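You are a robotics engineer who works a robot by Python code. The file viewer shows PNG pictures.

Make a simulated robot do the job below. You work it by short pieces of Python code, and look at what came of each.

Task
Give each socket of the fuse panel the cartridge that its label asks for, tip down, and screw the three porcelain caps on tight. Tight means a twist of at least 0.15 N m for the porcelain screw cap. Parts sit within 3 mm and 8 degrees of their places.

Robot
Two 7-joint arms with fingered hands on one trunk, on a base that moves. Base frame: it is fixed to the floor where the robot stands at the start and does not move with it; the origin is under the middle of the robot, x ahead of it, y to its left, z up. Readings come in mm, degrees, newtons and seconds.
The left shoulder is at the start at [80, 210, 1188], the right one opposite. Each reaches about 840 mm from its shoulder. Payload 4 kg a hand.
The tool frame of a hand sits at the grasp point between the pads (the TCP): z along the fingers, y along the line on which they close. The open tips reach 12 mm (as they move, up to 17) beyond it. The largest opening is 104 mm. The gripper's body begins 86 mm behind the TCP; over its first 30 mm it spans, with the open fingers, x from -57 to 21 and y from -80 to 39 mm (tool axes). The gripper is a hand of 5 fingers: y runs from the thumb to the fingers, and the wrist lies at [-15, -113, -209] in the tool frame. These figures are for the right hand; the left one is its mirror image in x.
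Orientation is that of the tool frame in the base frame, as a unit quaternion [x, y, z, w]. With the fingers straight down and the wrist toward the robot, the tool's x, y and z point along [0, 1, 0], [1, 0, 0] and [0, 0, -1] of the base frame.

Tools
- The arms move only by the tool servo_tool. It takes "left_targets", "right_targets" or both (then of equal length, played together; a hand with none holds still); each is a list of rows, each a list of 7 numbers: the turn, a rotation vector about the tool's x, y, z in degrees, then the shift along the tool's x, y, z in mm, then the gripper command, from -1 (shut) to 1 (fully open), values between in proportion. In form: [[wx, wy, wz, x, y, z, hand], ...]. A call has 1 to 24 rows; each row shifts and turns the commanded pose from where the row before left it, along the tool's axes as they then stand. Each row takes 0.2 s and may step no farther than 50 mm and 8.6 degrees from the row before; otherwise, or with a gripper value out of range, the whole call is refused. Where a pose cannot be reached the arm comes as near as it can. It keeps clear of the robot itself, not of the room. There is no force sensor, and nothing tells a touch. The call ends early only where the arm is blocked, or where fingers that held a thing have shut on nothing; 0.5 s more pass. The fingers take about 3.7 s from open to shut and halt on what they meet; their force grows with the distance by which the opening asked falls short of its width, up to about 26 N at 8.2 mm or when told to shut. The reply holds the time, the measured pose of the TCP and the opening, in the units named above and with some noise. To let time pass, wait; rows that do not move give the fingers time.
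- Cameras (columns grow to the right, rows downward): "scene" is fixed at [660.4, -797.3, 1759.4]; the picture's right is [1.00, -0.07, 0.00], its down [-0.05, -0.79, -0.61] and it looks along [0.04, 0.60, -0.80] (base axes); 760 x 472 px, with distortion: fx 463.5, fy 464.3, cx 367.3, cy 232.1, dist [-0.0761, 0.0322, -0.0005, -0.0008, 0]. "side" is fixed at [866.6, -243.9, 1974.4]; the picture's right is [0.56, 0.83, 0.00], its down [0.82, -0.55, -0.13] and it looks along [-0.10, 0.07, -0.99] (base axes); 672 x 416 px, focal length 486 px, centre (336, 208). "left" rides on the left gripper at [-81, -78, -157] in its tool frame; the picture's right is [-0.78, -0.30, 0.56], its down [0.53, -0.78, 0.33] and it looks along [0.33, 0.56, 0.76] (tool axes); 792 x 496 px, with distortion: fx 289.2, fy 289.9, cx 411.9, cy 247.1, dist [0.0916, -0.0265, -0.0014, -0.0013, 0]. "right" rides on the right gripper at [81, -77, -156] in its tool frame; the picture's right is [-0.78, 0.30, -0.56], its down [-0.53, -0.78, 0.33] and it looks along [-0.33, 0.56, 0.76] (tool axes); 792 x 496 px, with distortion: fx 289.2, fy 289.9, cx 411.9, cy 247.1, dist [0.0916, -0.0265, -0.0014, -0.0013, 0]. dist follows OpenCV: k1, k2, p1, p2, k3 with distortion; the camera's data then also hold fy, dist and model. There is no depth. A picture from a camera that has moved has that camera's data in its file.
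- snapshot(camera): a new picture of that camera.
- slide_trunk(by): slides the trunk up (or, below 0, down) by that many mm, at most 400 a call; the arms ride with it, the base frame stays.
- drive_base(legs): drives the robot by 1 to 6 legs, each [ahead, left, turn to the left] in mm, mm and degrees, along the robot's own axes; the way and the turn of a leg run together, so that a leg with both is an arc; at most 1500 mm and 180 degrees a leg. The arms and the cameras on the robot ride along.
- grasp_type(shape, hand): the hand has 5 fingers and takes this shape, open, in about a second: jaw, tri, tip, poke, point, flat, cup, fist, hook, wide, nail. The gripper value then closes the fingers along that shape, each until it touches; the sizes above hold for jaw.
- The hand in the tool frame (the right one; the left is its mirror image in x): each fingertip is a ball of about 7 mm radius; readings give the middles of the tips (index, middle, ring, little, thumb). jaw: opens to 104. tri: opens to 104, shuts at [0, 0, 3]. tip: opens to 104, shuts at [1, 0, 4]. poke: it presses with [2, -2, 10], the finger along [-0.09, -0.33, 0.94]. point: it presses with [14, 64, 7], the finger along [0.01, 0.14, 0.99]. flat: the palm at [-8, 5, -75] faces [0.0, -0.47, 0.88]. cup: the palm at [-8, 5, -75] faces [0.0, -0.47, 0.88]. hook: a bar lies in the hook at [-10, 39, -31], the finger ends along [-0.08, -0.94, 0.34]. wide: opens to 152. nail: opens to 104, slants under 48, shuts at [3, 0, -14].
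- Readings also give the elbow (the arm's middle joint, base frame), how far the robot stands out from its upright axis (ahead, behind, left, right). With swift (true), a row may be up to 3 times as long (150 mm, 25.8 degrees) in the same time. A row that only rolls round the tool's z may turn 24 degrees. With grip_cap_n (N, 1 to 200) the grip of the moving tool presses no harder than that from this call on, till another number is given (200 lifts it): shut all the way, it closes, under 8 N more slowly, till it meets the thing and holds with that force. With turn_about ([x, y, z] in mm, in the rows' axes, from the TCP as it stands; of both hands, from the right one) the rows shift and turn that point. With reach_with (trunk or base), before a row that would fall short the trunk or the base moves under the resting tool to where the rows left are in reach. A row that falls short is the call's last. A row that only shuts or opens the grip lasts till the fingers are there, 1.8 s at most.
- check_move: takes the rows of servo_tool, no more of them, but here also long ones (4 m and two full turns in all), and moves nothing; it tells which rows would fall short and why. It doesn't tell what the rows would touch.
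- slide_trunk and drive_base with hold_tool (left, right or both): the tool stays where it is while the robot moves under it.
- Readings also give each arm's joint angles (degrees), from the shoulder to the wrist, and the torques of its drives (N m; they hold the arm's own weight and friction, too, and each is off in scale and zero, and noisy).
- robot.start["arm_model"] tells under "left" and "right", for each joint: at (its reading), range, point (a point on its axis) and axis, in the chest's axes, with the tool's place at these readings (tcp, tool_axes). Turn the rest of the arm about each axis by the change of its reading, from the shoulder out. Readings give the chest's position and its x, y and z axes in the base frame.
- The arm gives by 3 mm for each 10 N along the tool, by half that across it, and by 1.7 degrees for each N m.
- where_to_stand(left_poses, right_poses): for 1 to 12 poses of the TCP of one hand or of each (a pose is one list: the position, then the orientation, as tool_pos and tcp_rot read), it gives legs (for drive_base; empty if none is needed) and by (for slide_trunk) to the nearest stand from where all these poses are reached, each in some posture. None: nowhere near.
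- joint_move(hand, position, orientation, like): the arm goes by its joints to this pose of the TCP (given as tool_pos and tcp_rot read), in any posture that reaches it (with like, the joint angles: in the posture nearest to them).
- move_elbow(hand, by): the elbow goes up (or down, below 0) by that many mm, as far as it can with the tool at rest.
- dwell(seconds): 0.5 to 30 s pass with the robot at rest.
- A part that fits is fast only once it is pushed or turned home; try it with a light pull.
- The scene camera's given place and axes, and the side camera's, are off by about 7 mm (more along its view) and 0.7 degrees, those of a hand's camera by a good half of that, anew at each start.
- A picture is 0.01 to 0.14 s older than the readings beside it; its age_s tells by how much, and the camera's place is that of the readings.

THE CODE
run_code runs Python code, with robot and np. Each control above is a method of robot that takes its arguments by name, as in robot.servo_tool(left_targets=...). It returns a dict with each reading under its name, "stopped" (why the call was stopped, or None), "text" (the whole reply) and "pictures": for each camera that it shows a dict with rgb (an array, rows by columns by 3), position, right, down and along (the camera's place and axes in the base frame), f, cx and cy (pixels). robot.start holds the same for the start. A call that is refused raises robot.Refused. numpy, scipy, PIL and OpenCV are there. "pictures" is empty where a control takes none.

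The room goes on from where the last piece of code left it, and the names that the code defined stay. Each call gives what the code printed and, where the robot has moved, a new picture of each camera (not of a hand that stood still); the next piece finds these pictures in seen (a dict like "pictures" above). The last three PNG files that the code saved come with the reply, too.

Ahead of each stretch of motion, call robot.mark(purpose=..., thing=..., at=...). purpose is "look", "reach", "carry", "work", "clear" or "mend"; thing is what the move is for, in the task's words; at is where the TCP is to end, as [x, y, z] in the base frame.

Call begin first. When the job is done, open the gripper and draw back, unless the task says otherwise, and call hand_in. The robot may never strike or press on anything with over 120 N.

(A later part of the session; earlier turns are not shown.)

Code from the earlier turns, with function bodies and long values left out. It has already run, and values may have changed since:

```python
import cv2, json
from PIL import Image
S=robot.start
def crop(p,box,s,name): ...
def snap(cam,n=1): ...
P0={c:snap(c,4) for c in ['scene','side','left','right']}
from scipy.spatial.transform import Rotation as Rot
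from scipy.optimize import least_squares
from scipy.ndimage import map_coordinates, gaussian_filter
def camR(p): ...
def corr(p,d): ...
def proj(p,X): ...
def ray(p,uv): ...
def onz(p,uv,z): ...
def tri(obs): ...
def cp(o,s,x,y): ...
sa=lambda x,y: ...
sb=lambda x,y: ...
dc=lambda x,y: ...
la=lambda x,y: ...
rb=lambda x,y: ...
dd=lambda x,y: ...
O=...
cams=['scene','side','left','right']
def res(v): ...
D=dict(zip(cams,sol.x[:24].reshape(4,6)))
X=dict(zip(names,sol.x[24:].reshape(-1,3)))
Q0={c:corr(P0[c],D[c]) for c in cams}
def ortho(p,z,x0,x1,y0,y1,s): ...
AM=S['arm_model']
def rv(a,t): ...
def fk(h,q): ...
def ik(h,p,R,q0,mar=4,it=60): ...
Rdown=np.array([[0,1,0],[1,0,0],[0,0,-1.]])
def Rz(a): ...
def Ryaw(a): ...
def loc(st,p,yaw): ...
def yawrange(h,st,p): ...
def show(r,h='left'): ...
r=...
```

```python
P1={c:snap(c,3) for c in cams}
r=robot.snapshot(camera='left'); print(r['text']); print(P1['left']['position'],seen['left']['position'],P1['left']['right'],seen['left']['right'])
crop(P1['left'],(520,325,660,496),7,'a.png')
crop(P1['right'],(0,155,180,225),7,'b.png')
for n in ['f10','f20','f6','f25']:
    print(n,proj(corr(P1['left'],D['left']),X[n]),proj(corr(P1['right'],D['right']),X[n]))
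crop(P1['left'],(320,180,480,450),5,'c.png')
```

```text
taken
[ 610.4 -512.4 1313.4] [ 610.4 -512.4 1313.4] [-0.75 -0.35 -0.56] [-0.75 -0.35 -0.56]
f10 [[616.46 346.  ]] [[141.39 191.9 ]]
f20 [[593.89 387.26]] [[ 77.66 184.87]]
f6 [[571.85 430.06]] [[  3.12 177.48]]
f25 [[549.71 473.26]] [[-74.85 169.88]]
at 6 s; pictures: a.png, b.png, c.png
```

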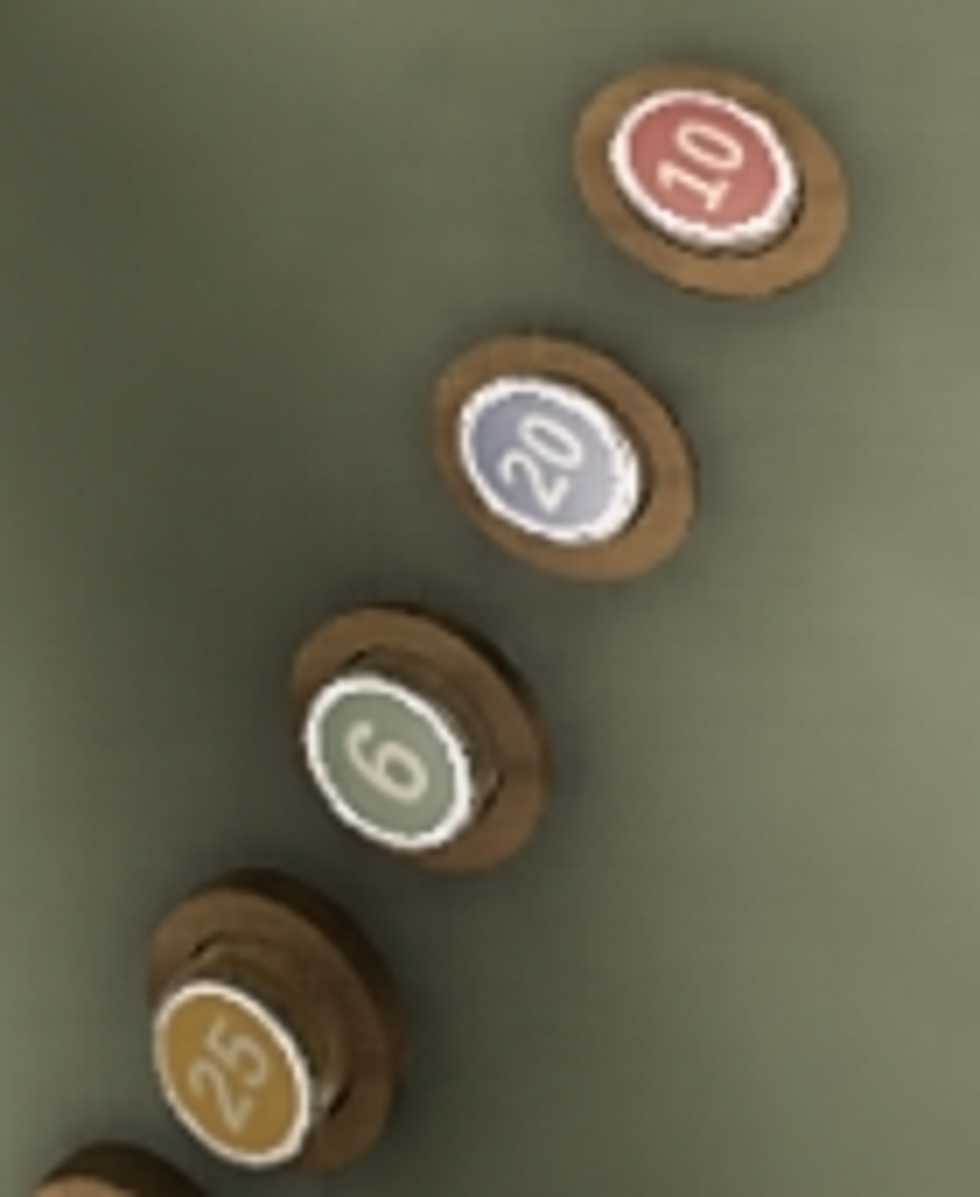

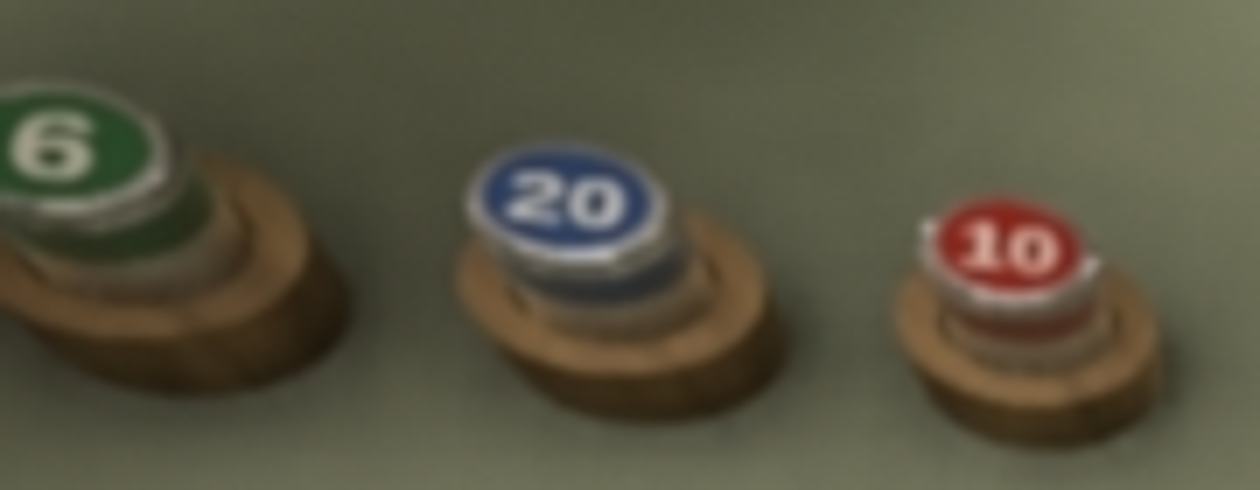

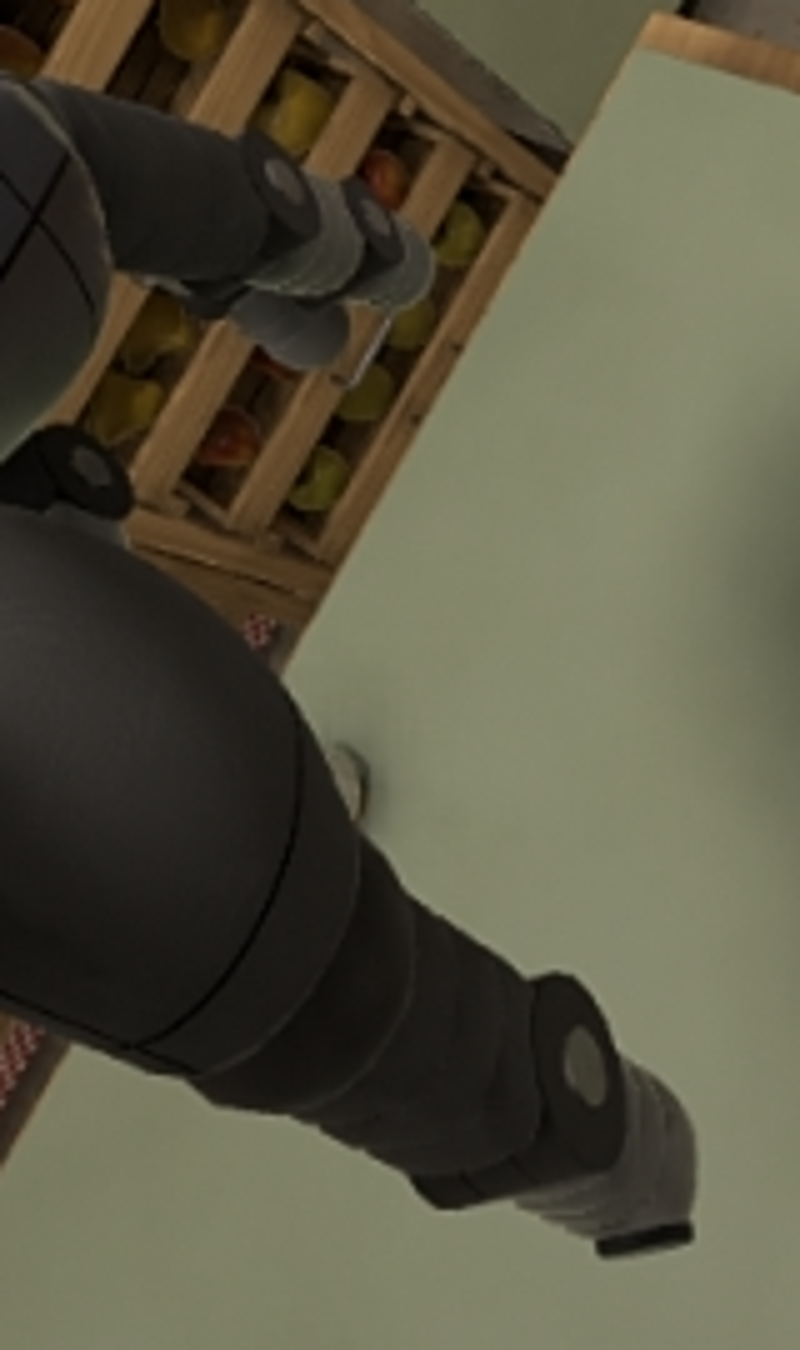

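```python
def pose(r,h='left'): return np.array(r[h+'_tool_pos'],float),Rot.from_quat(r[h+'_tcp_rot']).as_matrix()
C={'p':np.array([722.7,-505.8,1157.2]),'R':Rot.from_euler('xyz',[.15,.06,-43.67],degrees=True).as_matrix()@Rdown,'g':1.0}
LOG=[]
def gv(mm): return float(np.clip(mm/52-1,-1,1))
def mkrows(poses,gs):
    p,R=C['p'].copy(),C['R'].copy(); rows=[]
    for (p2,R2),g in zip(poses,gs):
        rows.append([*map(float,Rot.from_matrix(R.T@R2).as_rotvec(degrees=True)),*map(float,R.T@(p2-p)),float(g)]); p,R=p2,R2
    return rows
def plan(pts,R1=None,v=40,w=7.5,rad=40,rspan=(0,1)):
    pts=[C['p']]+[np.array(x,float) for x in pts]; R0=C['R']; R1=R0 if R1 is None else R1
    d=[pts[0]]
    for a,b,c in zip(pts,pts[1:],pts[2:]):
        u=min(rad,np.linalg.norm(a-b)/2); u2=min(rad*1.5,np.linalg.norm(c-b)/2)
        A=b+(a-b)/np.linalg.norm(a-b)*u; B=b+(c-b)/np.linalg.norm(c-b)*u2
        d+=[(1-t)**2*A+2*t*(1-t)*b+t*t*B for t in np.linspace(0,1,12)]
    d=np.array(d+[pts[-1]]); s=np.r_[0,np.cumsum(np.linalg.norm(np.diff(d,axis=0),axis=1)+1e-9)]
    rvv=Rot.from_matrix(R0.T@R1).as_rotvec(); ang=np.degrees(np.linalg.norm(rvv))
    for n in range(1,80):
        k=np.arange(n)+.5; wv=np.minimum(1,np.minimum(k,n-k)/2+0.08); u=np.cumsum(wv)/wv.sum()
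        ur=np.clip((u-rspan[0])/(rspan[1]-rspan[0]),0,1)
        if (wv/wv.sum()).max()*s[-1]<=v and np.diff(np.r_[0,ur]).max()*ang<=w: break
    return [(np.array([np.interp(a*s[-1],s,d[:,i]) for i in range(3)]),R0@Rot.from_rotvec(rvv*b).as_matrix()) for a,b in zip(u,ur)]
def play(poses,g=None,quiet=False,**kw):
    global last
    gs=[C['g'] if g is None else g]*len(poses) if not isinstance(g,list) else g
    for i in range(0,len(poses),24):
        ps=poses[i:i+24]; r=robot.servo_tool(left_targets=mkrows(ps,gs[i:i+24]),**kw)
        C['p'],C['R']=ps[-1][0].copy(),ps[-1][1].copy(); C['g']=gs[i:i+24][-1]; last=r
        p,R=pose(r); e=Rot.from_matrix(R@C['R'].T).as_rotvec(degrees=True); LOG.append((dict(C),{k:v for k,v in r.items() if k!='pictures'}))
        if not quiet or r['stopped']: show(r); print('  err',p-C['p'],e)
        if r['stopped']: print(r['text']); raise RuntimeError('stopped')
    return r
def chk(poses):
    idx=np.unique(np.linspace(0,len(poses)-1,min(24,len(poses))).round().astype(int)); ps=[poses[i] for i in idx]
    t=robot.check_move(left_targets=mkrows(ps,[C['g']]*len(ps)))['text']; print(t); return t
ps=plan([[629,-541,990],[629,-541,945]],Ryaw(-25),rspan=(0,.85))
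t=chk(ps)
```

```text
every row is in reach
left fingertips at the last pose, as now bent (base frame): [[678.0, -571.0, 942.0], [686.0, -556.0, 941.0], [633.0, -513.0, 998.0], [635.0, -502.0, 1001.0], [576.0, -514.0, 943.0]]
at 6 s; pictures: scene, side
```

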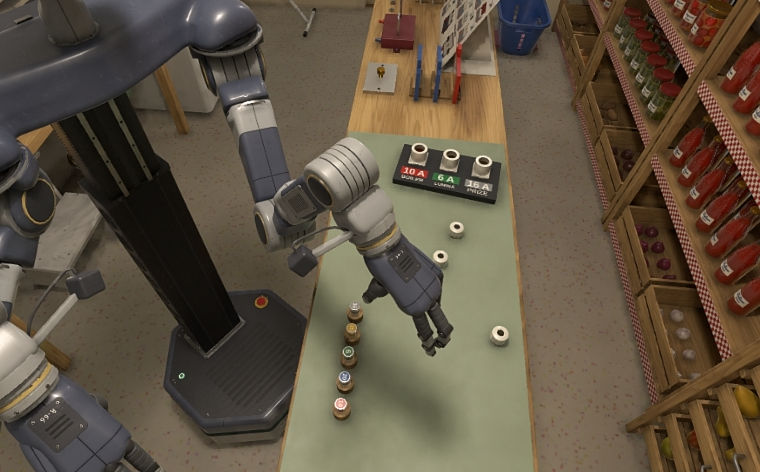

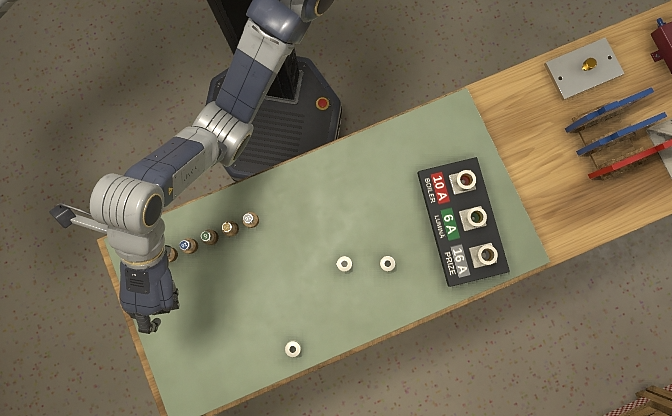

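```python
robot.mark(purpose='reach',thing='10 A cartridge',at=[629,-541,903])
r=play(ps,gv(44))
P2={c:snap(c,3) for c in cams}; r2=r
crop(P2['left'],(350,220,550,440),5,'a.png')
crop(P2['right'],(0,80,240,260),5,'b.png')
```

```text
t 7.8 stopped None pos [628.6, -539.4, 945.1] open 44.2 eul [ -0.1    0.06 -25.07]
  q [-41.8, 38.0, 7.2, 73.1, -33.4, -86.7, 48.6] tau [0.91, 10.18, -1.3, 5.04, -0.49, 0.59, 0.04] elbow [477.1, -205.1, 1030.6] chest [262.5, -139.4, 1277.9]
  tips [[-8.9, 28.2, 4.1], [9.6, 29.2, 4.3], [24.9, -6.7, -54.9], [36.6, -8.1, -59.9], [-0.1, -30.3, 2.6]]
  err [-0.4  1.6  0.1] [-0.06  0.1  -0.07]
at 8 s; pictures: scene, left, side, a.png, b.png
```

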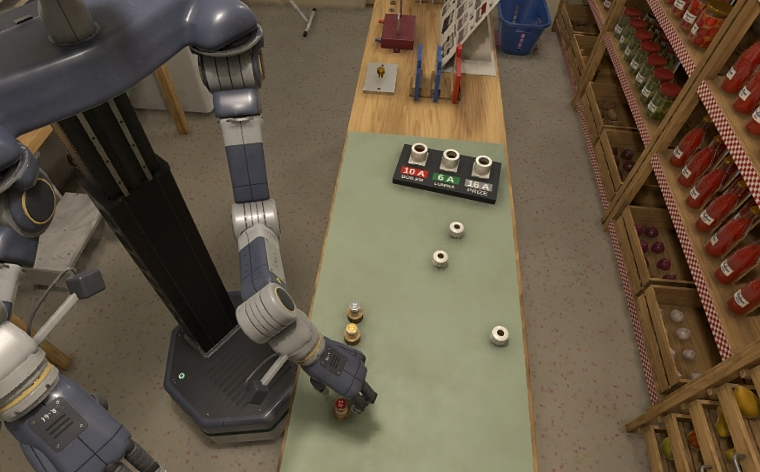

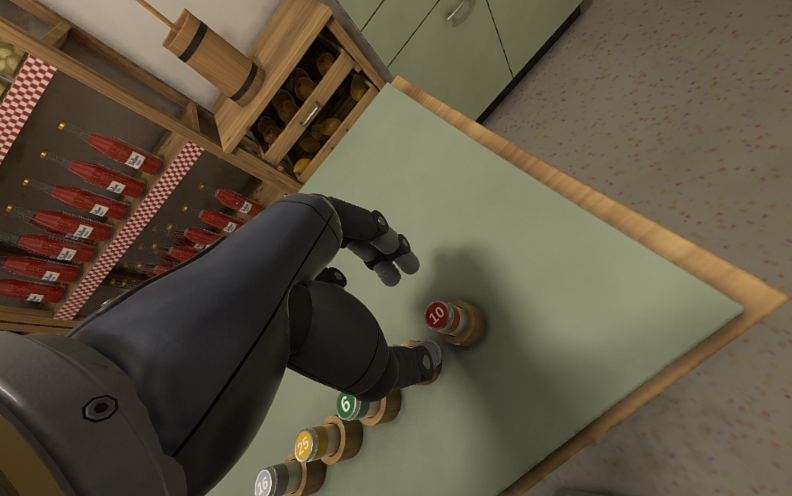

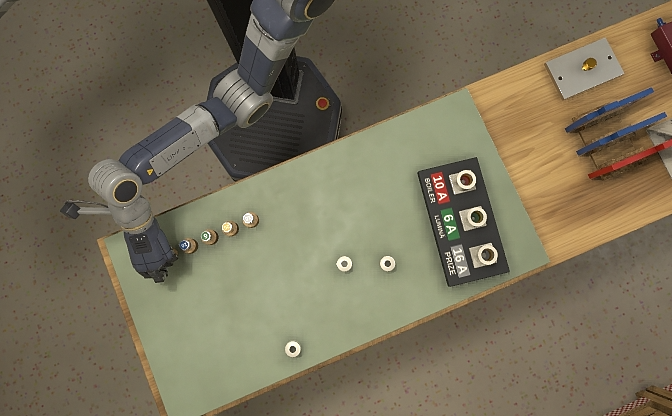

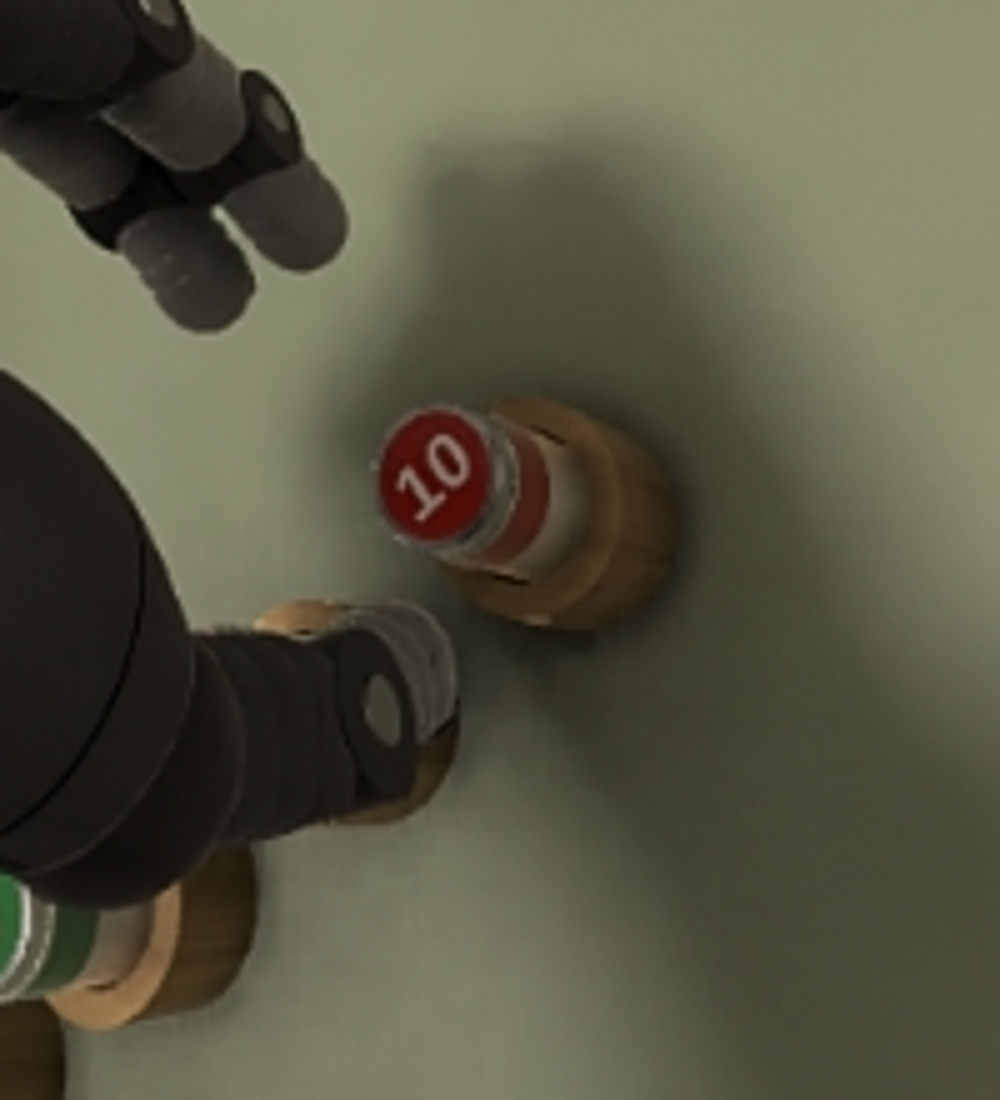

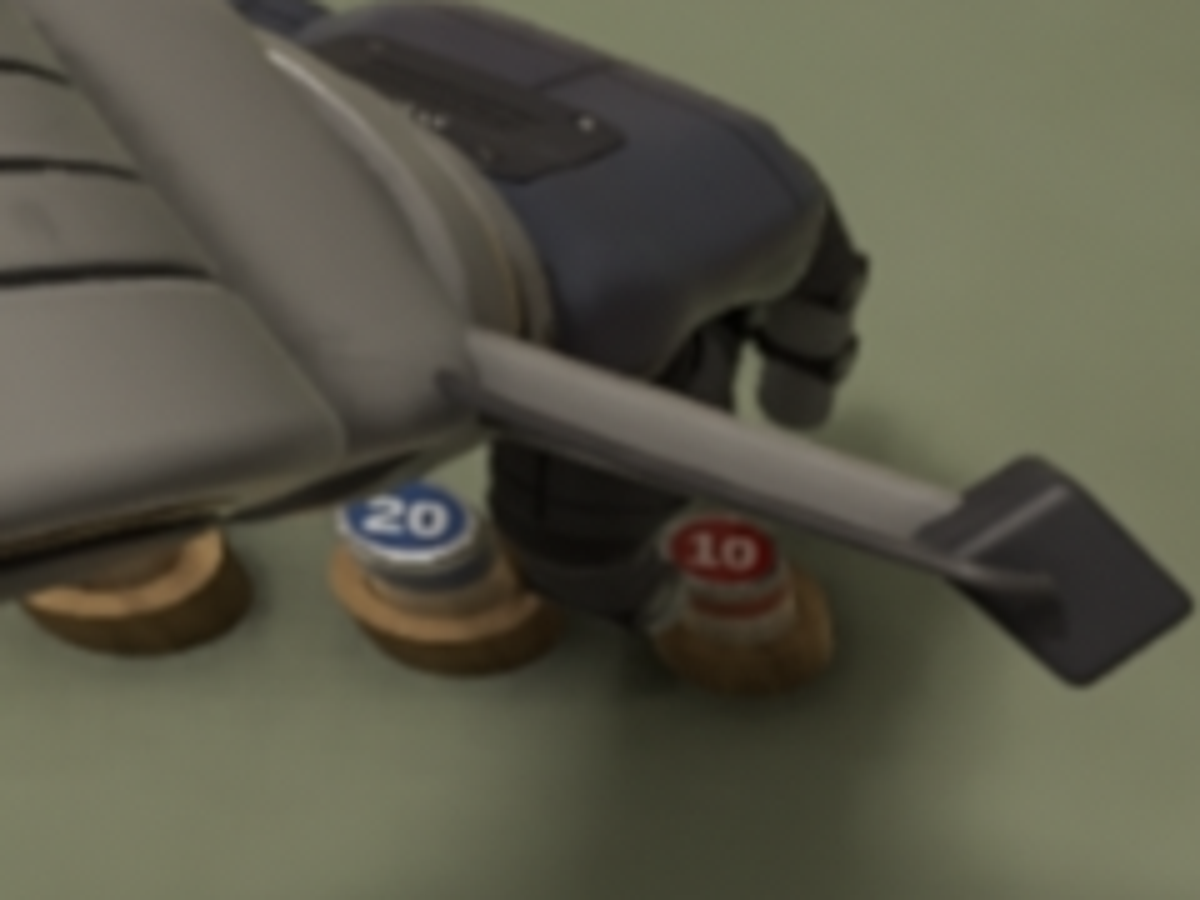

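```python
def circ(c,r,th,n=None):
    n=np.array([0,0,1.]) if n is None else np.array(n)/np.linalg.norm(n)
    u=np.array([1.,0,0]); u=u-n*(u@n); u/=np.linalg.norm(u); v=np.cross(n,u)
    return np.array(c)+np.atleast_1d(r)[:,None]*(np.cos(th)[:,None]*u+np.sin(th)[:,None]*v)
def samp(im,uv): return np.stack([map_coordinates(im[...,k],[uv[...,1]-.5,uv[...,0]-.5],order=1,mode='nearest') for k in range(im.shape[2])],-1)
def edges(p,uv,nrm,win,wvec=None):
    im=gaussian_filter(p['rgb'].astype(float),(.5,.5,0)); t=np.arange(-win,win+.01,.1)
    pts=uv[:,None]+t[None,:,None]*nrm[:,None]
    g=samp(im,pts+.5*nrm[:,None])-samp(im,pts-.5*nrm[:,None])
    g=np.linalg.norm(g,axis=-1) if wvec is None else g@np.array(wvec,float)
    g=gaussian_filter(g,(0,3)); i=g.argmax(1); m=g.max(1); e=pts[np.arange(len(uv)),i]
    H,W=im.shape[:2]
    ok=(i>0)&(i<len(t)-1)&(m>4)&(e[:,0]>2)&(e[:,0]<W-2)&(e[:,1]>2)&(e[:,1]<H-2)
    return e,ok
def fitc(p,uv,z,r,wvec=None,win=2,arc=(0,360),fixr=False):
    c=onz(p,uv,z)[0]; th=np.radians(np.linspace(*arc,72,endpoint=False))
    for it in range(4):
        a=proj(p,circ(c,r,th)); tg=proj(p,circ(c,r,th+.01))-a; nr=np.c_[tg[:,1],-tg[:,0]]; nr/=np.linalg.norm(nr,axis=1)[:,None]
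        nr*=np.sign(((a-proj(p,c))*nr).sum(1))[:,None]
        e,ok=edges(p,a,nr,win if it<2 else min(win,1.2),wvec); E=onz(p,e[ok],z)
        r0=r; s=least_squares(lambda v:np.linalg.norm(E[:,:2]-v[:2],axis=1)-(r0 if fixr else v[2]),[*c[:2],r],loss='cauchy',f_scale=.25*np.linalg.norm(c-p['position'])/p['f'])
        c=np.r_[s.x[:2],z]; r=r0 if fixr else s.x[2]
    return dict(c=c,r=r,uv=proj(p,c)[0],k=r/(p['position'][2]-z),e=e[ok],n=int(ok.sum()),mad=np.median(abs(s.fun)))
def over(p,box,s,pts=(),curves=(),gain=1):
    im=np.array(Image.fromarray(p['rgb']).crop(box).resize((int((box[2]-box[0])*s),int((box[3]-box[1])*s)),Image.BICUBIC))
    if gain!=1: im=(255*(im/255.)**(1/gain)).astype(np.uint8)
    for e in pts:
        for u in np.atleast_2d(e): cv2.circle(im,tuple(((u-box[:2])*s).round().astype(int).tolist()),1,(0,255,255),-1)
    for e in curves: cv2.polylines(im,[((e-box[:2])*s).round().astype(np.int32)],False,(255,0,255),1)
    return im
def tiles(L,name,hw=22,s=6,nc=4):
    T=[]
    for p,f in L:
        u=f['uv'].round().astype(int); T.append(over(p,(u[0]-hw,u[1]-hw,u[0]+hw,u[1]+hw),s,[f['e'],f['uv']]))
    while len(T)%nc: T.append(T[0]*0)
    Image.fromarray(np.vstack([np.hstack(T[i:i+nc]) for i in range(0,len(T),nc)])).save(name)
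def fitball(p,uv,rp,arc):
    c=np.array(uv,float); th=np.radians(np.linspace(*arc,40)); nr=np.c_[np.cos(th),np.sin(th)]
    for it in range(3):
        e,ok=edges(p,c+rp*nr,nr,2); E=e[ok]
        s=least_squares(lambda v:np.linalg.norm(E-v[:2],axis=1)-v[2],[*c,rp],loss='cauchy',f_scale=.3); c,rp=s.x[:2],s.x[2]
    return dict(uv=c,r=rp,e=E)
PIC={'scene':('scene',P0['scene']),'side':('side',P0['side']),'left':('left',P0['left']),'right':('right',P0['right']),'L1':('left',P1['left']),'R1':('right',P1['right']),'L2':('left',P2['left'])}
L=[];KR=[]
up=(.33,.33,.33); dn=(-.33,-.33,-.33)
for k,n,uv,w in [('L1','f10',(620.3,348.4),up),('L1','f20',(597.6,390.7),up),('L1','f6',(575.5,434),up),('L1','f25',(553.5,478.5),up),
   ('R1','f10',(144.2,190.3),(-1,1,0)),('R1','f20',(81,183.4),(.5,.5,-.5)),
   ('L2','f10',(437,315),(-1,1,0)),('L2','f6',(345.5,405.5),(1,0,0)),('L2','f25',(304,445),(-.5,0,1))]:
    p=PIC[k][1]; f=fitc(p,uv,906,9.3,w); L.append((p,f)); print(k,n,f['c'],round(f['r'],2),f['uv'],f['n'],round(f['mad'],2)); O[n][k]=f['uv']
p=P2['left']; tp,tR=pose(r2)
for i,(uv,arc) in enumerate([((410.2,264),(-30,130)),((391,276.5),(-20,140))]):
    f=fitball(p,uv,9.7,arc); L.append((p,f)); W=tp+tR@r2['left_fingertips'][i]; print(f['uv'],f['r'],proj(p,W),f['r']/289.5*np.linalg.norm(W-p['position']))
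tiles(L,'a.png')
crop(P2['left'],(240,380,420,496),6,'b.png')
```

```text
L1 f10 [ 626.01 -536.42  906.  ] 8.83 [620.19 348.4 ] 72 0.09
L1 f20 [ 635.71 -486.14  906.  ] 8.81 [597.52 390.57] 72 0.11
L1 f6 [ 645.28 -435.62  906.  ] 8.81 [575.21 433.85] 72 0.09
L1 f25 [ 654.79 -385.13  906.  ] 8.85 [552.95 478.24] 72 0.11
R1 f10 [ 629.78 -550.21  906.  ] 8.91 [144.31 190.28] 72 0.13
R1 f20 [ 638.99 -501.16  906.  ] 8.54 [ 81.12 183.48] 72 0.11
L2 f10 [ 632.06 -535.67  906.  ] 9.5 [436.78 314.93] 72 0.07
L2 f6 [ 652.65 -430.72  906.  ] 9.74 [345.51 403.49] 60 0.1
L2 f25 [ 662.47 -377.77  906.  ] 9.28 [303.32 445.74] 72 0.1
[410.15 264.9 ] 9.47069778687492 [[415.16 263.96]] 6.717305481627679
[390.9  276.65] 9.850547059538062 [[395.19 276.02]] 7.2565941313039986
at 8 s; pictures: a.png, b.png
```

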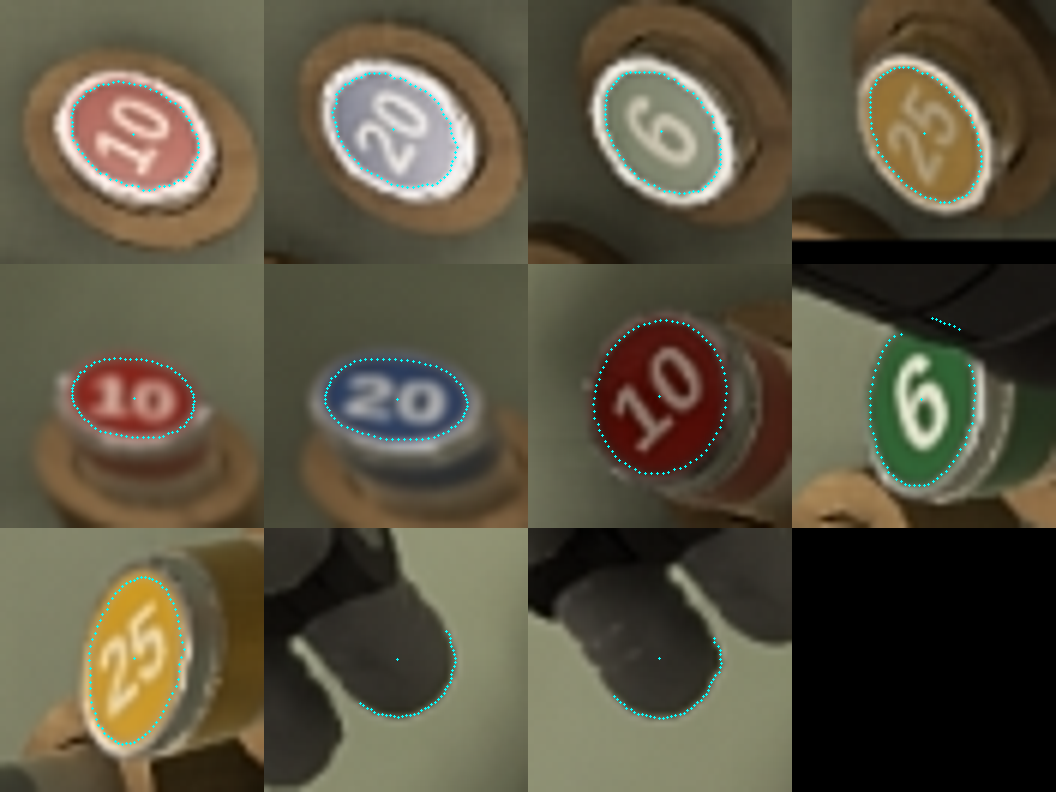

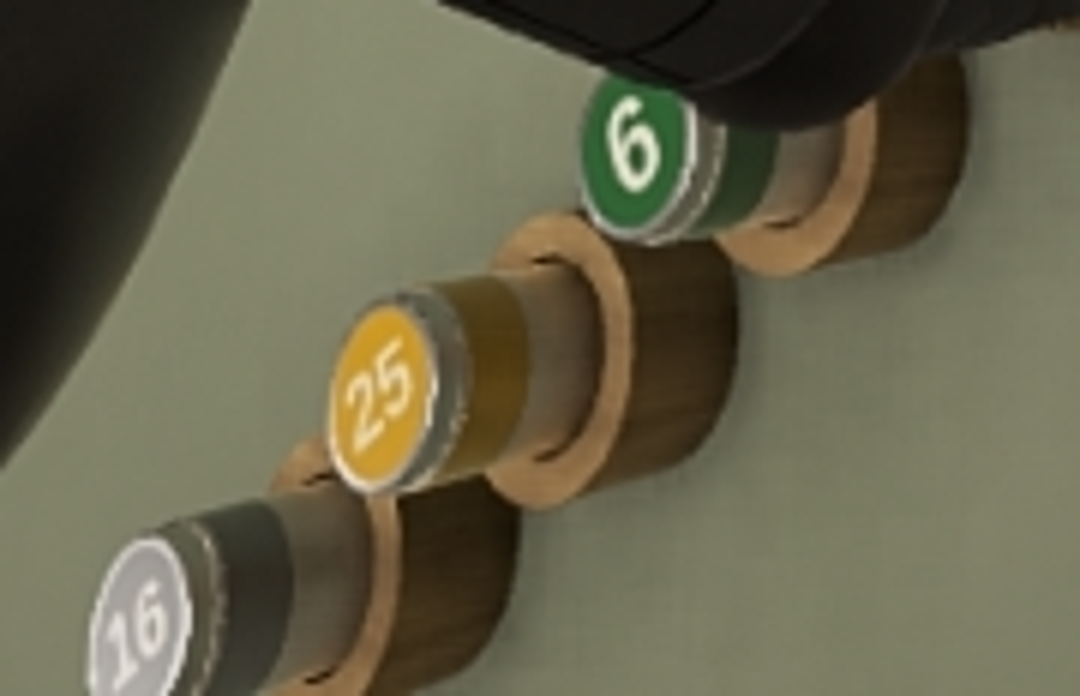

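```python
from scipy.sparse import lil_matrix
def tipcam(p,r,i,h='left'):
    tp,tR=pose(r,h); return camR(p).T@(tp+tR@r[h+'_fingertips'][i]-p['position'])
tp,tR=pose(r2); CT=dict(P2['left']); CT['position']=tR.T@(P2['left']['position']-tp); CT['right'],CT['down'],CT['along']=(tR.T@camR(P2['left'])).T
print(CT['position'],camR(CT).T.round(4).tolist())
tp,tR=pose(S); print(tR.T@(P0['left']['position']-tp),(tR.T@camR(P0['left'])).T.round(4).tolist())
TIP=[(np.array(r2['left_fingertips'][0]),L[-2][1]['uv']),(np.array(r2['left_fingertips'][1]),L[-1][1]['uv'])]
L=[]
for tipxyz,uv,arc in [([-7.5,57.5,3.4],(397.5,233.5),(-30,90)),([8.4,59,3.6],(381,245),(0,110))]:
    f=fitball(P1['left'],uv,9,arc); L.append((P1['left'],f)); print(f['uv'],f['r'],proj(CT,tipxyz)); TIP.append((np.array(tipxyz),f['uv']))
f=fitc(P2['left'],(263.3,486),906,9.0,up,win=1); L.append((P2['left'],f)); O['f16']['L2']=f['uv']; print(f['c'],f['r'])
O['f6'].pop('L2')
sift=cv2.SIFT_create(4000,contrastThreshold=.02)
HM=np.full((496,792),255,np.uint8); cv2.fillPoly(HM,[np.array([(0,320),(70,320),(280,185),(340,188),(420,225),(470,400),(465,440),(300,400),(210,496),(0,496)])],0)
FE={}
def feat(k):
    if k not in FE:
        c,p=PIC[k]; g=cv2.cvtColor(p['rgb'],cv2.COLOR_RGB2GRAY)
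        m=HM if c=='left' else (np.roll(HM[:,::-1],32,1).copy() if c=='right' else None)
        kp,d=sift.detectAndCompute(g,m); FE[k]=(np.array([q.pt for q in kp])+.25,d)
    return FE[k]
MT={}
def match(a,b,tol=.02):
    (ua,da),(ub,db)=feat(a),feat(b); m=[x for x,y in cv2.BFMatcher().knnMatch(da,db,k=2) if x.distance<.72*y.distance]
    if not m: return
    ua=ua[[x.queryIdx for x in m]]; ub=ub[[x.trainIdx for x in m]]
    pa,pb=[corr(PIC[k][1],D[PIC[k][0]]) for k in (a,b)]; ok=abs(epi(pa,pb,ua,ub))<tol
    if ok.sum()>5: MT[a,b]=(ua[ok][:80],ub[ok][:80])
    print(a,b,len(m),ok.sum())
def epi(pa,pb,ua,ub):
    ra,rb_=ray(pa,ua),ray(pb,ub); t=pb['position']-pa['position']; t=t/np.linalg.norm(t)
    na=np.cross(t,ra); nb=np.cross(t,rb_); return (na*rb_).sum(1)/np.sqrt((na**2).sum(1)+(nb**2).sum(1))
for a,b in [('L1','L2'),('left','L2'),('left','L1'),('right','L1'),('R1','L1'),('scene','left'),('scene','side')]: match(a,b)
def bundle(verbose=True):
    global D,X,DP,ODO
    names=[n for n in O if len(O[n])>1]; hp=[k for k in PIC if PIC[k][0] in('left','right')]
    X0=np.array([X[n] if n in X else tri([(PIC[k][1],uv) for k,uv in O[n].items()]) for n in names])
    grp=[[i for i,n in enumerate(names) if n in g] for g in (['f10','f20','f6','f25','f16'],['s10','s6','s16'],['cA','cB','cC'],['p1','p2','p3','p4'])]
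    obs={k:([i for i,n in enumerate(names) if k in O[n]],np.array([O[n][k] for n in names if k in O[n]])) for k in PIC}
    def build(v):
        d=dict(zip(cams,v[:24].reshape(4,6))); od=v[24:27]; dp=dict(zip(hp,v[27:27+6*len(hp)].reshape(-1,6))); Xs=v[27+6*len(hp):].reshape(-1,3); Q={}
        for k,(c,p) in PIC.items():
            q=corr(p,d[c]+dp.get(k,0))
            if k in cams:
                R=Rz(od[2]); o=np.array([263,-134,0.]); q['position']=R@(q['position']-o)+o+[od[0],od[1],0]
                for a in ('right','down','along'): q[a]=R@q[a]
            Q[k]=q
        return d,od,dp,Xs,Q
    def res(v):
        d,od,dp,Xs,Q=build(v); r=[]
        for k,(ii,uv) in obs.items():
            if ii: r.append(((proj(Q[k],Xs[ii])-uv)/.35).ravel())
        r.append(((proj(corr(CT,d['left']),np.array([t for t,u in TIP]))-np.array([u for t,u in TIP]))/.8).ravel())
        for (a,b),(ua,ub) in MT.items():
            e=epi(Q[a],Q[b],ua,ub)*290/.5; r.append(np.sign(e)*np.sqrt(2*np.log1p(e*e/2)))
        for g in grp: r.append((Xs[g,2]-Xs[g,2].mean())/.2)
        r.append((v[:24].reshape(4,6)/np.array([[5,5,8,.45,.45,.45]]*2+[[2.5,2.5,3.5,.3,.3,.3]]*2)).ravel()); r.append(od/[2,2,.3])
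        r.append((np.array(list(dp.values()))/[.5,.5,.5,.1,.1,.1]).ravel())
        return np.concatenate(r)
    v0=np.r_[np.array([D[c] for c in cams]).ravel(),np.zeros(3+6*len(hp)),X0.ravel()]
    s=least_squares(res,v0,max_nfev=12,x_scale='jac'); sd=np.sqrt(np.diag(np.linalg.inv(s.jac.T@s.jac)))
    D,ODO,DP,Xs,Q=build(s.x); X.update(zip(names,Xs))
    print('cost',s.cost,len(s.fun),D,'odo',ODO,'sd left',sd[12:18])
    if verbose:
        print(DP); print('tips',proj(corr(CT,D['left']),np.array([t for t,u in TIP]))-np.array([u for t,u in TIP]))
        for n,x,e in zip(names,Xs,sd[27+6*len(hp):].reshape(-1,3)): print(n,x,e,{k:round(float(np.linalg.norm(proj(Q[k],x)[0]-uv)),1) for k,uv in O[n].items()})
    return Q
Q=bundle(); tiles(L,'a.png')
```

```text
[ -81.99  -75.76 -157.18] [[-0.7758, -0.2965, 0.557], [0.5353, -0.7767, 0.332], [0.3342, 0.5557, 0.7612]]
[ -81.98  -78.52 -155.71] [[-0.7757, -0.2967, 0.557], [0.5363, -0.7751, 0.3339], [0.3327, 0.5578, 0.7604]]
[396.22 232.79] 11.035258071294908 [[401.63 233.57]]
[380.66 244.57] 9.512581722588257 [[385.79 243.39]]
[ 672.83 -324.89  906.  ] 9.062595238285688
L1 L2 34 24
left L2 36 1
left L1 15 3
right L1 27 16
R1 L1 16 2
scene left 12 2
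scene side 29 20
cost 76.2558259543001 246 {'scene': array([-6.23,  0.53,  5.71, -0.18,  0.23, -0.03]), 'side': array([ 0.78, -1.71,  6.78,  0.01, -0.22, -0.28]), 'left': array([ 2.35,  0.45,  4.85,  0.22,  0.27, -0.48]), 'right': array([-1.08,  0.61, -9.55, -0.06, -0.08, -0.19])} odo [-0.78 -0.84 -0.12] sd left [0.58 0.61 1.83 0.15 0.14 0.13]
{'left': array([-0.02,  0.05, -0.14,  0.01,  0.01, -0.04]), 'right': array([ 0.19, -0.11, -0.01,  0.02,  0.09,  0.02]), 'L1': array([-0.29, -0.37,  0.29,  0.03, -0.05, -0.02]), 'R1': array([-0.24,  0.13, -0.18, -0.03, -0.1 , -0.04]), 'L2': array([ 0.32,  0.26, -0.04, -0.01,  0.05, -0.  ])}
tips [[ 0.21 -0.09]
 [-1.    0.36]
 [ 0.81  0.85]
 [ 0.17 -1.01]]
f16 [ 662.35 -345.35  911.92] [1.52 0.94 1.69] {'scene': 0.3, 'side': 0.2, 'right': 1.0, 'L2': 0.3}
f25 [ 653.51 -393.99  912.05] [1.45 0.78 1.68] {'scene': 0.2, 'side': 0.1, 'right': 0.4, 'L1': 0.1, 'L2': 0.2}
f6 [ 644.49 -442.86  912.05] [1.41 0.72 1.69] {'scene': 0.2, 'side': 0.2, 'right': 0.1, 'L1': 0.1}
f20 [ 635.36 -491.94  912.03] [1.37 0.66 1.69] {'scene': 0.1, 'side': 0.1, 'L1': 0.0, 'R1': 0.0}
f10 [ 626.13 -540.87  912.07] [1.33 0.61 1.69] {'scene': 0.1, 'side': 0.1, 'L1': 0.1, 'R1': 0.2, 'L2': 0.2}
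s10 [858.49 100.   919.38] [2.61 2.21 2.25] {'scene': 0.1, 'side': 0.1, 'left': 0.1}
s6 [938.11  71.09 919.34] [2.71 2.24 2.25] {'scene': 0.1, 'side': 0.2, 'left': 0.2}
s16 [1017.98   41.95  919.38] [2.84 2.29 2.25] {'scene': 0.2, 'side': 0.1, 'left': 0.2}
cA [ 914.98 -145.06  893.14] [2.27 1.64 1.97] {'scene': 0.2, 'left': 0.1, 'right': 0.1, 'side': 0.1}
cB [ 862.61 -224.4   893.15] [2.04 1.41 1.97] {'scene': 0.4, 'left': 0.1, 'right': 0.1, 'side': 0.1}
cC [ 952.39 -419.95  893.08] [2.11 1.25 1.97] {'scene': 0.9, 'right': 0.5, 'side': 0.5}
p1 [782.33  31.57 881.32] [2.35 1.91 2.34] {'scene': 0.3, 'side': 0.3, 'left': 0.0}
p2 [829.25 162.09 881.35] [2.72 2.39 2.35] {'scene': 0.4, 'side': 0.3, 'left': 0.4}
p3 [1080.5    70.26  881.32] [3.07 2.52 2.35] {'scene': 0.2, 'side': 0.1}
p4 [1033.05  -58.29  881.32] [2.74 2.07 2.34] {'scene': 0.3, 'side': 0.7, 'left': 0.4}
at 8 s; pictures: a.png
```

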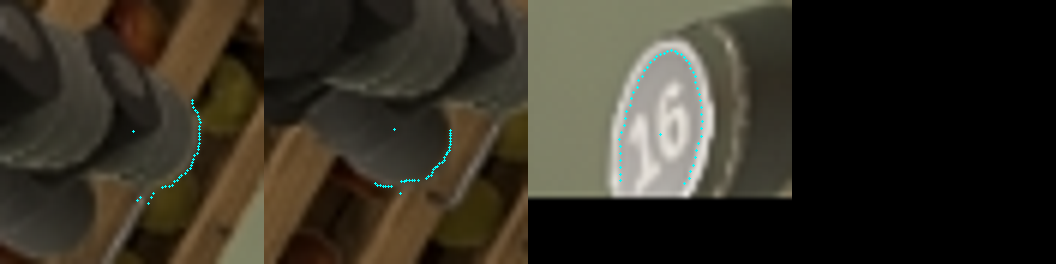

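```python
print(r2['pictures'].keys(), r2['pictures']['left']['position'],P2['left']['position'],seen['left']['position'])
R1=Rot.from_euler('xyz',[.15,.06,-43.59],degrees=True).as_matrix()@Rdown
print(R1.T@(P1['left']['position']-[722.6,-505.7,1157.4]),(R1.T@camR(P1['left'])).T.round(4).tolist())
print(C['R'].T@(P2['left']['position']-C['p']),(C['R'].T@camR(P2['left'])).T.round(4).tolist())
tp,tR=pose(S,'right'); print(tR.T@(P0['right']['position']-tp),(tR.T@camR(P0['right'])).T.round(4).tolist())
tp,tR=pose(r2,'right'); print(tR.T@(P2['right']['position']-tp),(tR.T@camR(P2['right'])).T.round(4).tolist())
def fkw(r,h='left'):
    t,R,_,_=fk(h,r[h+'_joint angles']); A=np.array(r['chest axes']).T; return r['chest position']+A@t
print(fkw(r2),fkw(r2,'right'),r2['right_tool_pos'])
```

```text
Traceback (most recent call last):
  File "code12", line 2, in <module>
    print(r2['pictures'].keys(), r2['pictures']['left']['position'],P2['left']['position'],seen['left']['position'])
                                 ~~~~~~~~~~~~~~^^^^^^^^
KeyError: 'left'
at 8 s; pictures: none, as the robot has not moved
```

```python
print(r2['pictures'].keys(),P2['left']['position'],seen['left']['position'],snap('left')['position'])
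R1=Rot.from_euler('xyz',[.15,.06,-43.59],degrees=True).as_matrix()@Rdown
print(R1.T@(P1['left']['position']-[722.6,-505.7,1157.4]),(R1.T@camR(P1['left'])).T.round(4).tolist())
print(C['R'].T@(P2['left']['position']-C['p']),(C['R'].T@camR(P2['left'])).T.round(4).tolist())
tp,tR=pose(S,'right'); print(tR.T@(P0['right']['position']-tp),(tR.T@camR(P0['right'])).T.round(4).tolist())
tp,tR=pose(r2,'right'); print(tR.T@(P2['right']['position']-tp),(tR.T@camR(P2['right'])).T.round(4).tolist())
def fkw(r,h='left'):
    t,R,_,_=fk(h,r[h+'_joint angles']); A=np.array(r['chest axes']).T; return r['chest position']+A@t
print(fkw(r2),fkw(r2,'right'),r2['right_tool_pos'],fkw(S),fkw(S,'right'))
print(robot.snapshot(camera='left').keys())
```

```text
dict_keys([]) [ 525.5 -581.4 1102.5] [ 525.5 -581.4 1102.5] [ 525.5 -581.4 1102.5]
[ -81.81  -76.81 -156.13] [[-0.7752, -0.2998, 0.556], [0.5374, -0.7756, 0.3311], [0.3319, 0.5555, 0.7624]]
[ -80.36  -76.73 -157.5 ] [[-0.7763, -0.298, 0.5554], [0.5356, -0.7764, 0.3321], [0.3323, 0.5553, 0.7624]]
[  79.82  -77.02 -156.08] [[-0.7766, 0.2971, -0.5556], [-0.5349, -0.7768, 0.3322], [-0.3329, 0.5552, 0.7622]]
[  81.12  -77.68 -157.41] [[-0.775, 0.2971, -0.5577], [-0.5363, -0.776, 0.3319], [-0.3342, 0.5563, 0.7608]]
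[ 628.52 -538.23  945.86] [ 394.06 -665.26 1195.99] [395.2, -668.0, 1193.3] [ 586.43   53.48 1157.83] [ 460.74 -289.64 1105.61]
dict_keys(['stopped', 'text', 'taken', 'pictures'])
at 8 s; pictures: none, as the robot has not moved
```

```python
print(P1['right']['position'],P2['right']['position'],P1['right']['right'].tolist(),P2['right']['right'].tolist())
CT['position']=np.array([-81.3,-77.3,-156.5]); CT['right']=np.array([-.7757,-.2975,.5567]); CT['down']=np.array([.536,-.776,.3322]); CT['along']=np.array([.3332,.5561,.7614])
TIP=TIP[:2]+TIP[3:]
def tcp_of(p):
    R=camR(p)@camR(CT).T; return p['position']-R@CT['position'],R
Q=bundle(False); print(X['f10'],tcp_of(P2['left'])[0],C['p'])
q=Q['L2']; print(fitc(q,(437,315),X['f10'][2],9.1,(-1,1,0))['r'],fitc(Q['L1'],(620.2,348.4),X['f10'][2],8.8,up)['r'])
th=np.linspace(0,2*np.pi,60); zt=X['f10'][2]
cv=[proj(q,circ([*X[n][:2],zt-dz],rr,th)) for n in ('f10','f25') for dz,rr in [(0,10.5),(4,11),(14,11),(28,17),(50,17)]]
Image.fromarray(over(q,(280,280,500,480),5,curves=cv,gain=1.4)).save('a.png')
```

```text
[ 395.7 -556.5 1350.9] [ 395.2 -556.1 1351. ] [-0.3232, -0.7664, 0.5552] [-0.3231, -0.7663, 0.5554]
cost 74.61130672693048 244 {'scene': array([-6.06,  0.37,  4.46, -0.15,  0.27, -0.03]), 'side': array([ 0.51, -1.44,  5.5 , -0.02, -0.2 , -0.26]), 'left': array([ 1.91, -1.16,  3.96,  0.27,  0.23, -0.45]), 'right': array([-0.19,  0.05, -9.88, -0.01, -0.02, -0.14])} odo [-0.82 -1.4  -0.15] sd left [0.6  0.63 1.9  0.15 0.14 0.13]
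[ 626.66 -542.06  913.68] [ 629.69 -540.49  945.82] [ 629. -541.  945.]
8.89777842436309 8.599380691483256
at 8 s; pictures: a.png
```

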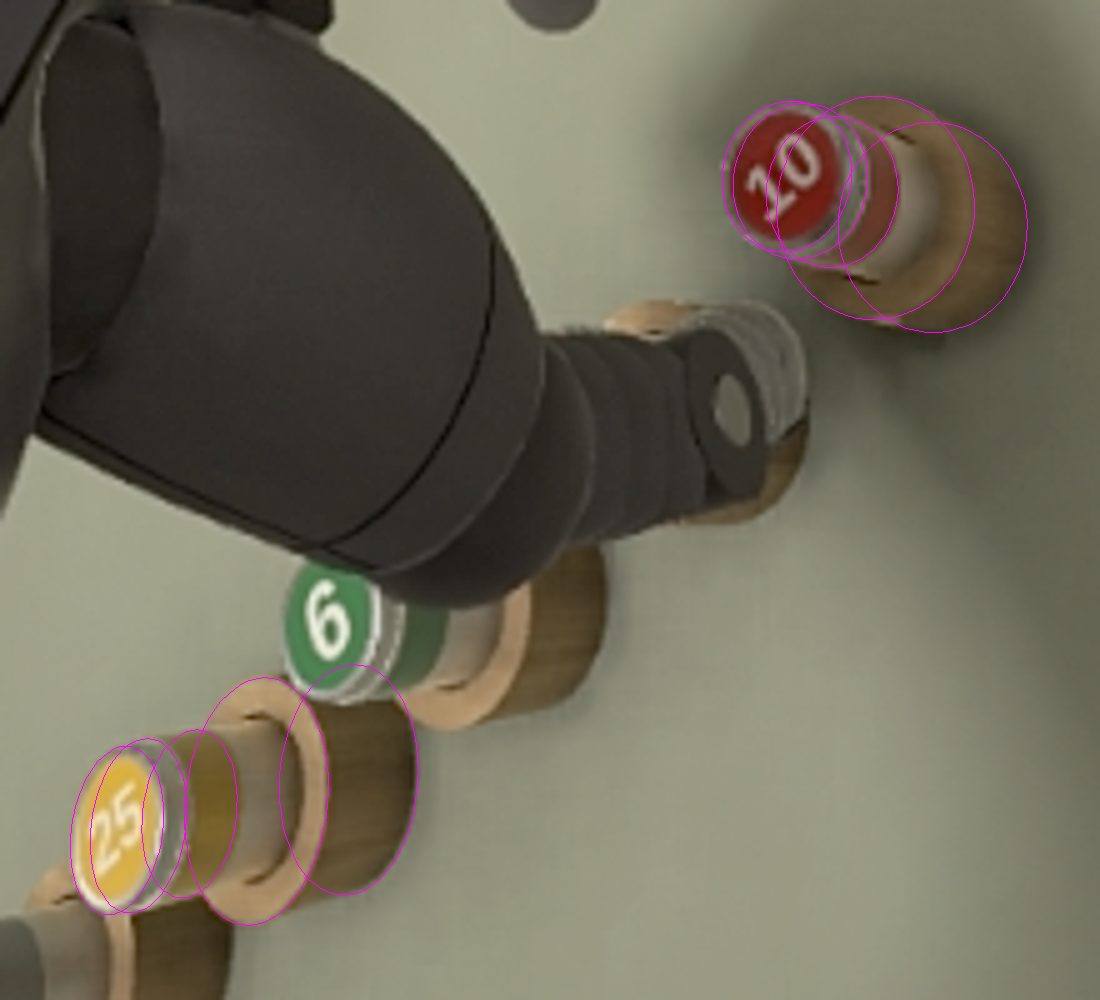

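```python
robot.mark(purpose='reach',thing='10 A cartridge',at=[626,-542,909.5])
r=play(plan([[626,-542,909.5]],v=16))
P3=snap('left',3); PIC['L3']=('left',P3); q=corr(P3,D['left'])
f=fitc(q,proj(q,X['f10'])[0],X['f10'][2],8.9,(-1,1,0)); print(f['c'],f['r'],f['mad'],tcp_of(P3)[0])
Image.fromarray(over(q,(330,220,500,400),6,pts=[f['e']],gain=1.4)).save('a.png')
```

```text
t 9.8 stopped None pos [624.8, -540.4, 911.2] open 44.2 eul [ -0.1    0.06 -25.07]
  q [-42.2, 35.5, 6.9, 70.1, -33.5, -82.4, 52.0] tau [0.95, 10.28, -1.46, 5.48, -0.49, 0.33, -0.02] elbow [470.3, -194.8, 1020.0] chest [262.5, -139.4, 1277.9]
  tips [[-8.9, 28.2, 4.1], [9.6, 29.2, 4.3], [24.9, -6.7, -54.9], [36.6, -8.1, -59.9], [-0.1, -30.3, 2.6]]
  err [-1.2  1.6  1.7] [-0.06  0.1  -0.07]
[ 626.51 -540.28  913.68] 8.871881156822981 0.062448938174215485 [ 624.57 -539.31  911.82]
at 10 s; pictures: scene, left, side, a.png
```

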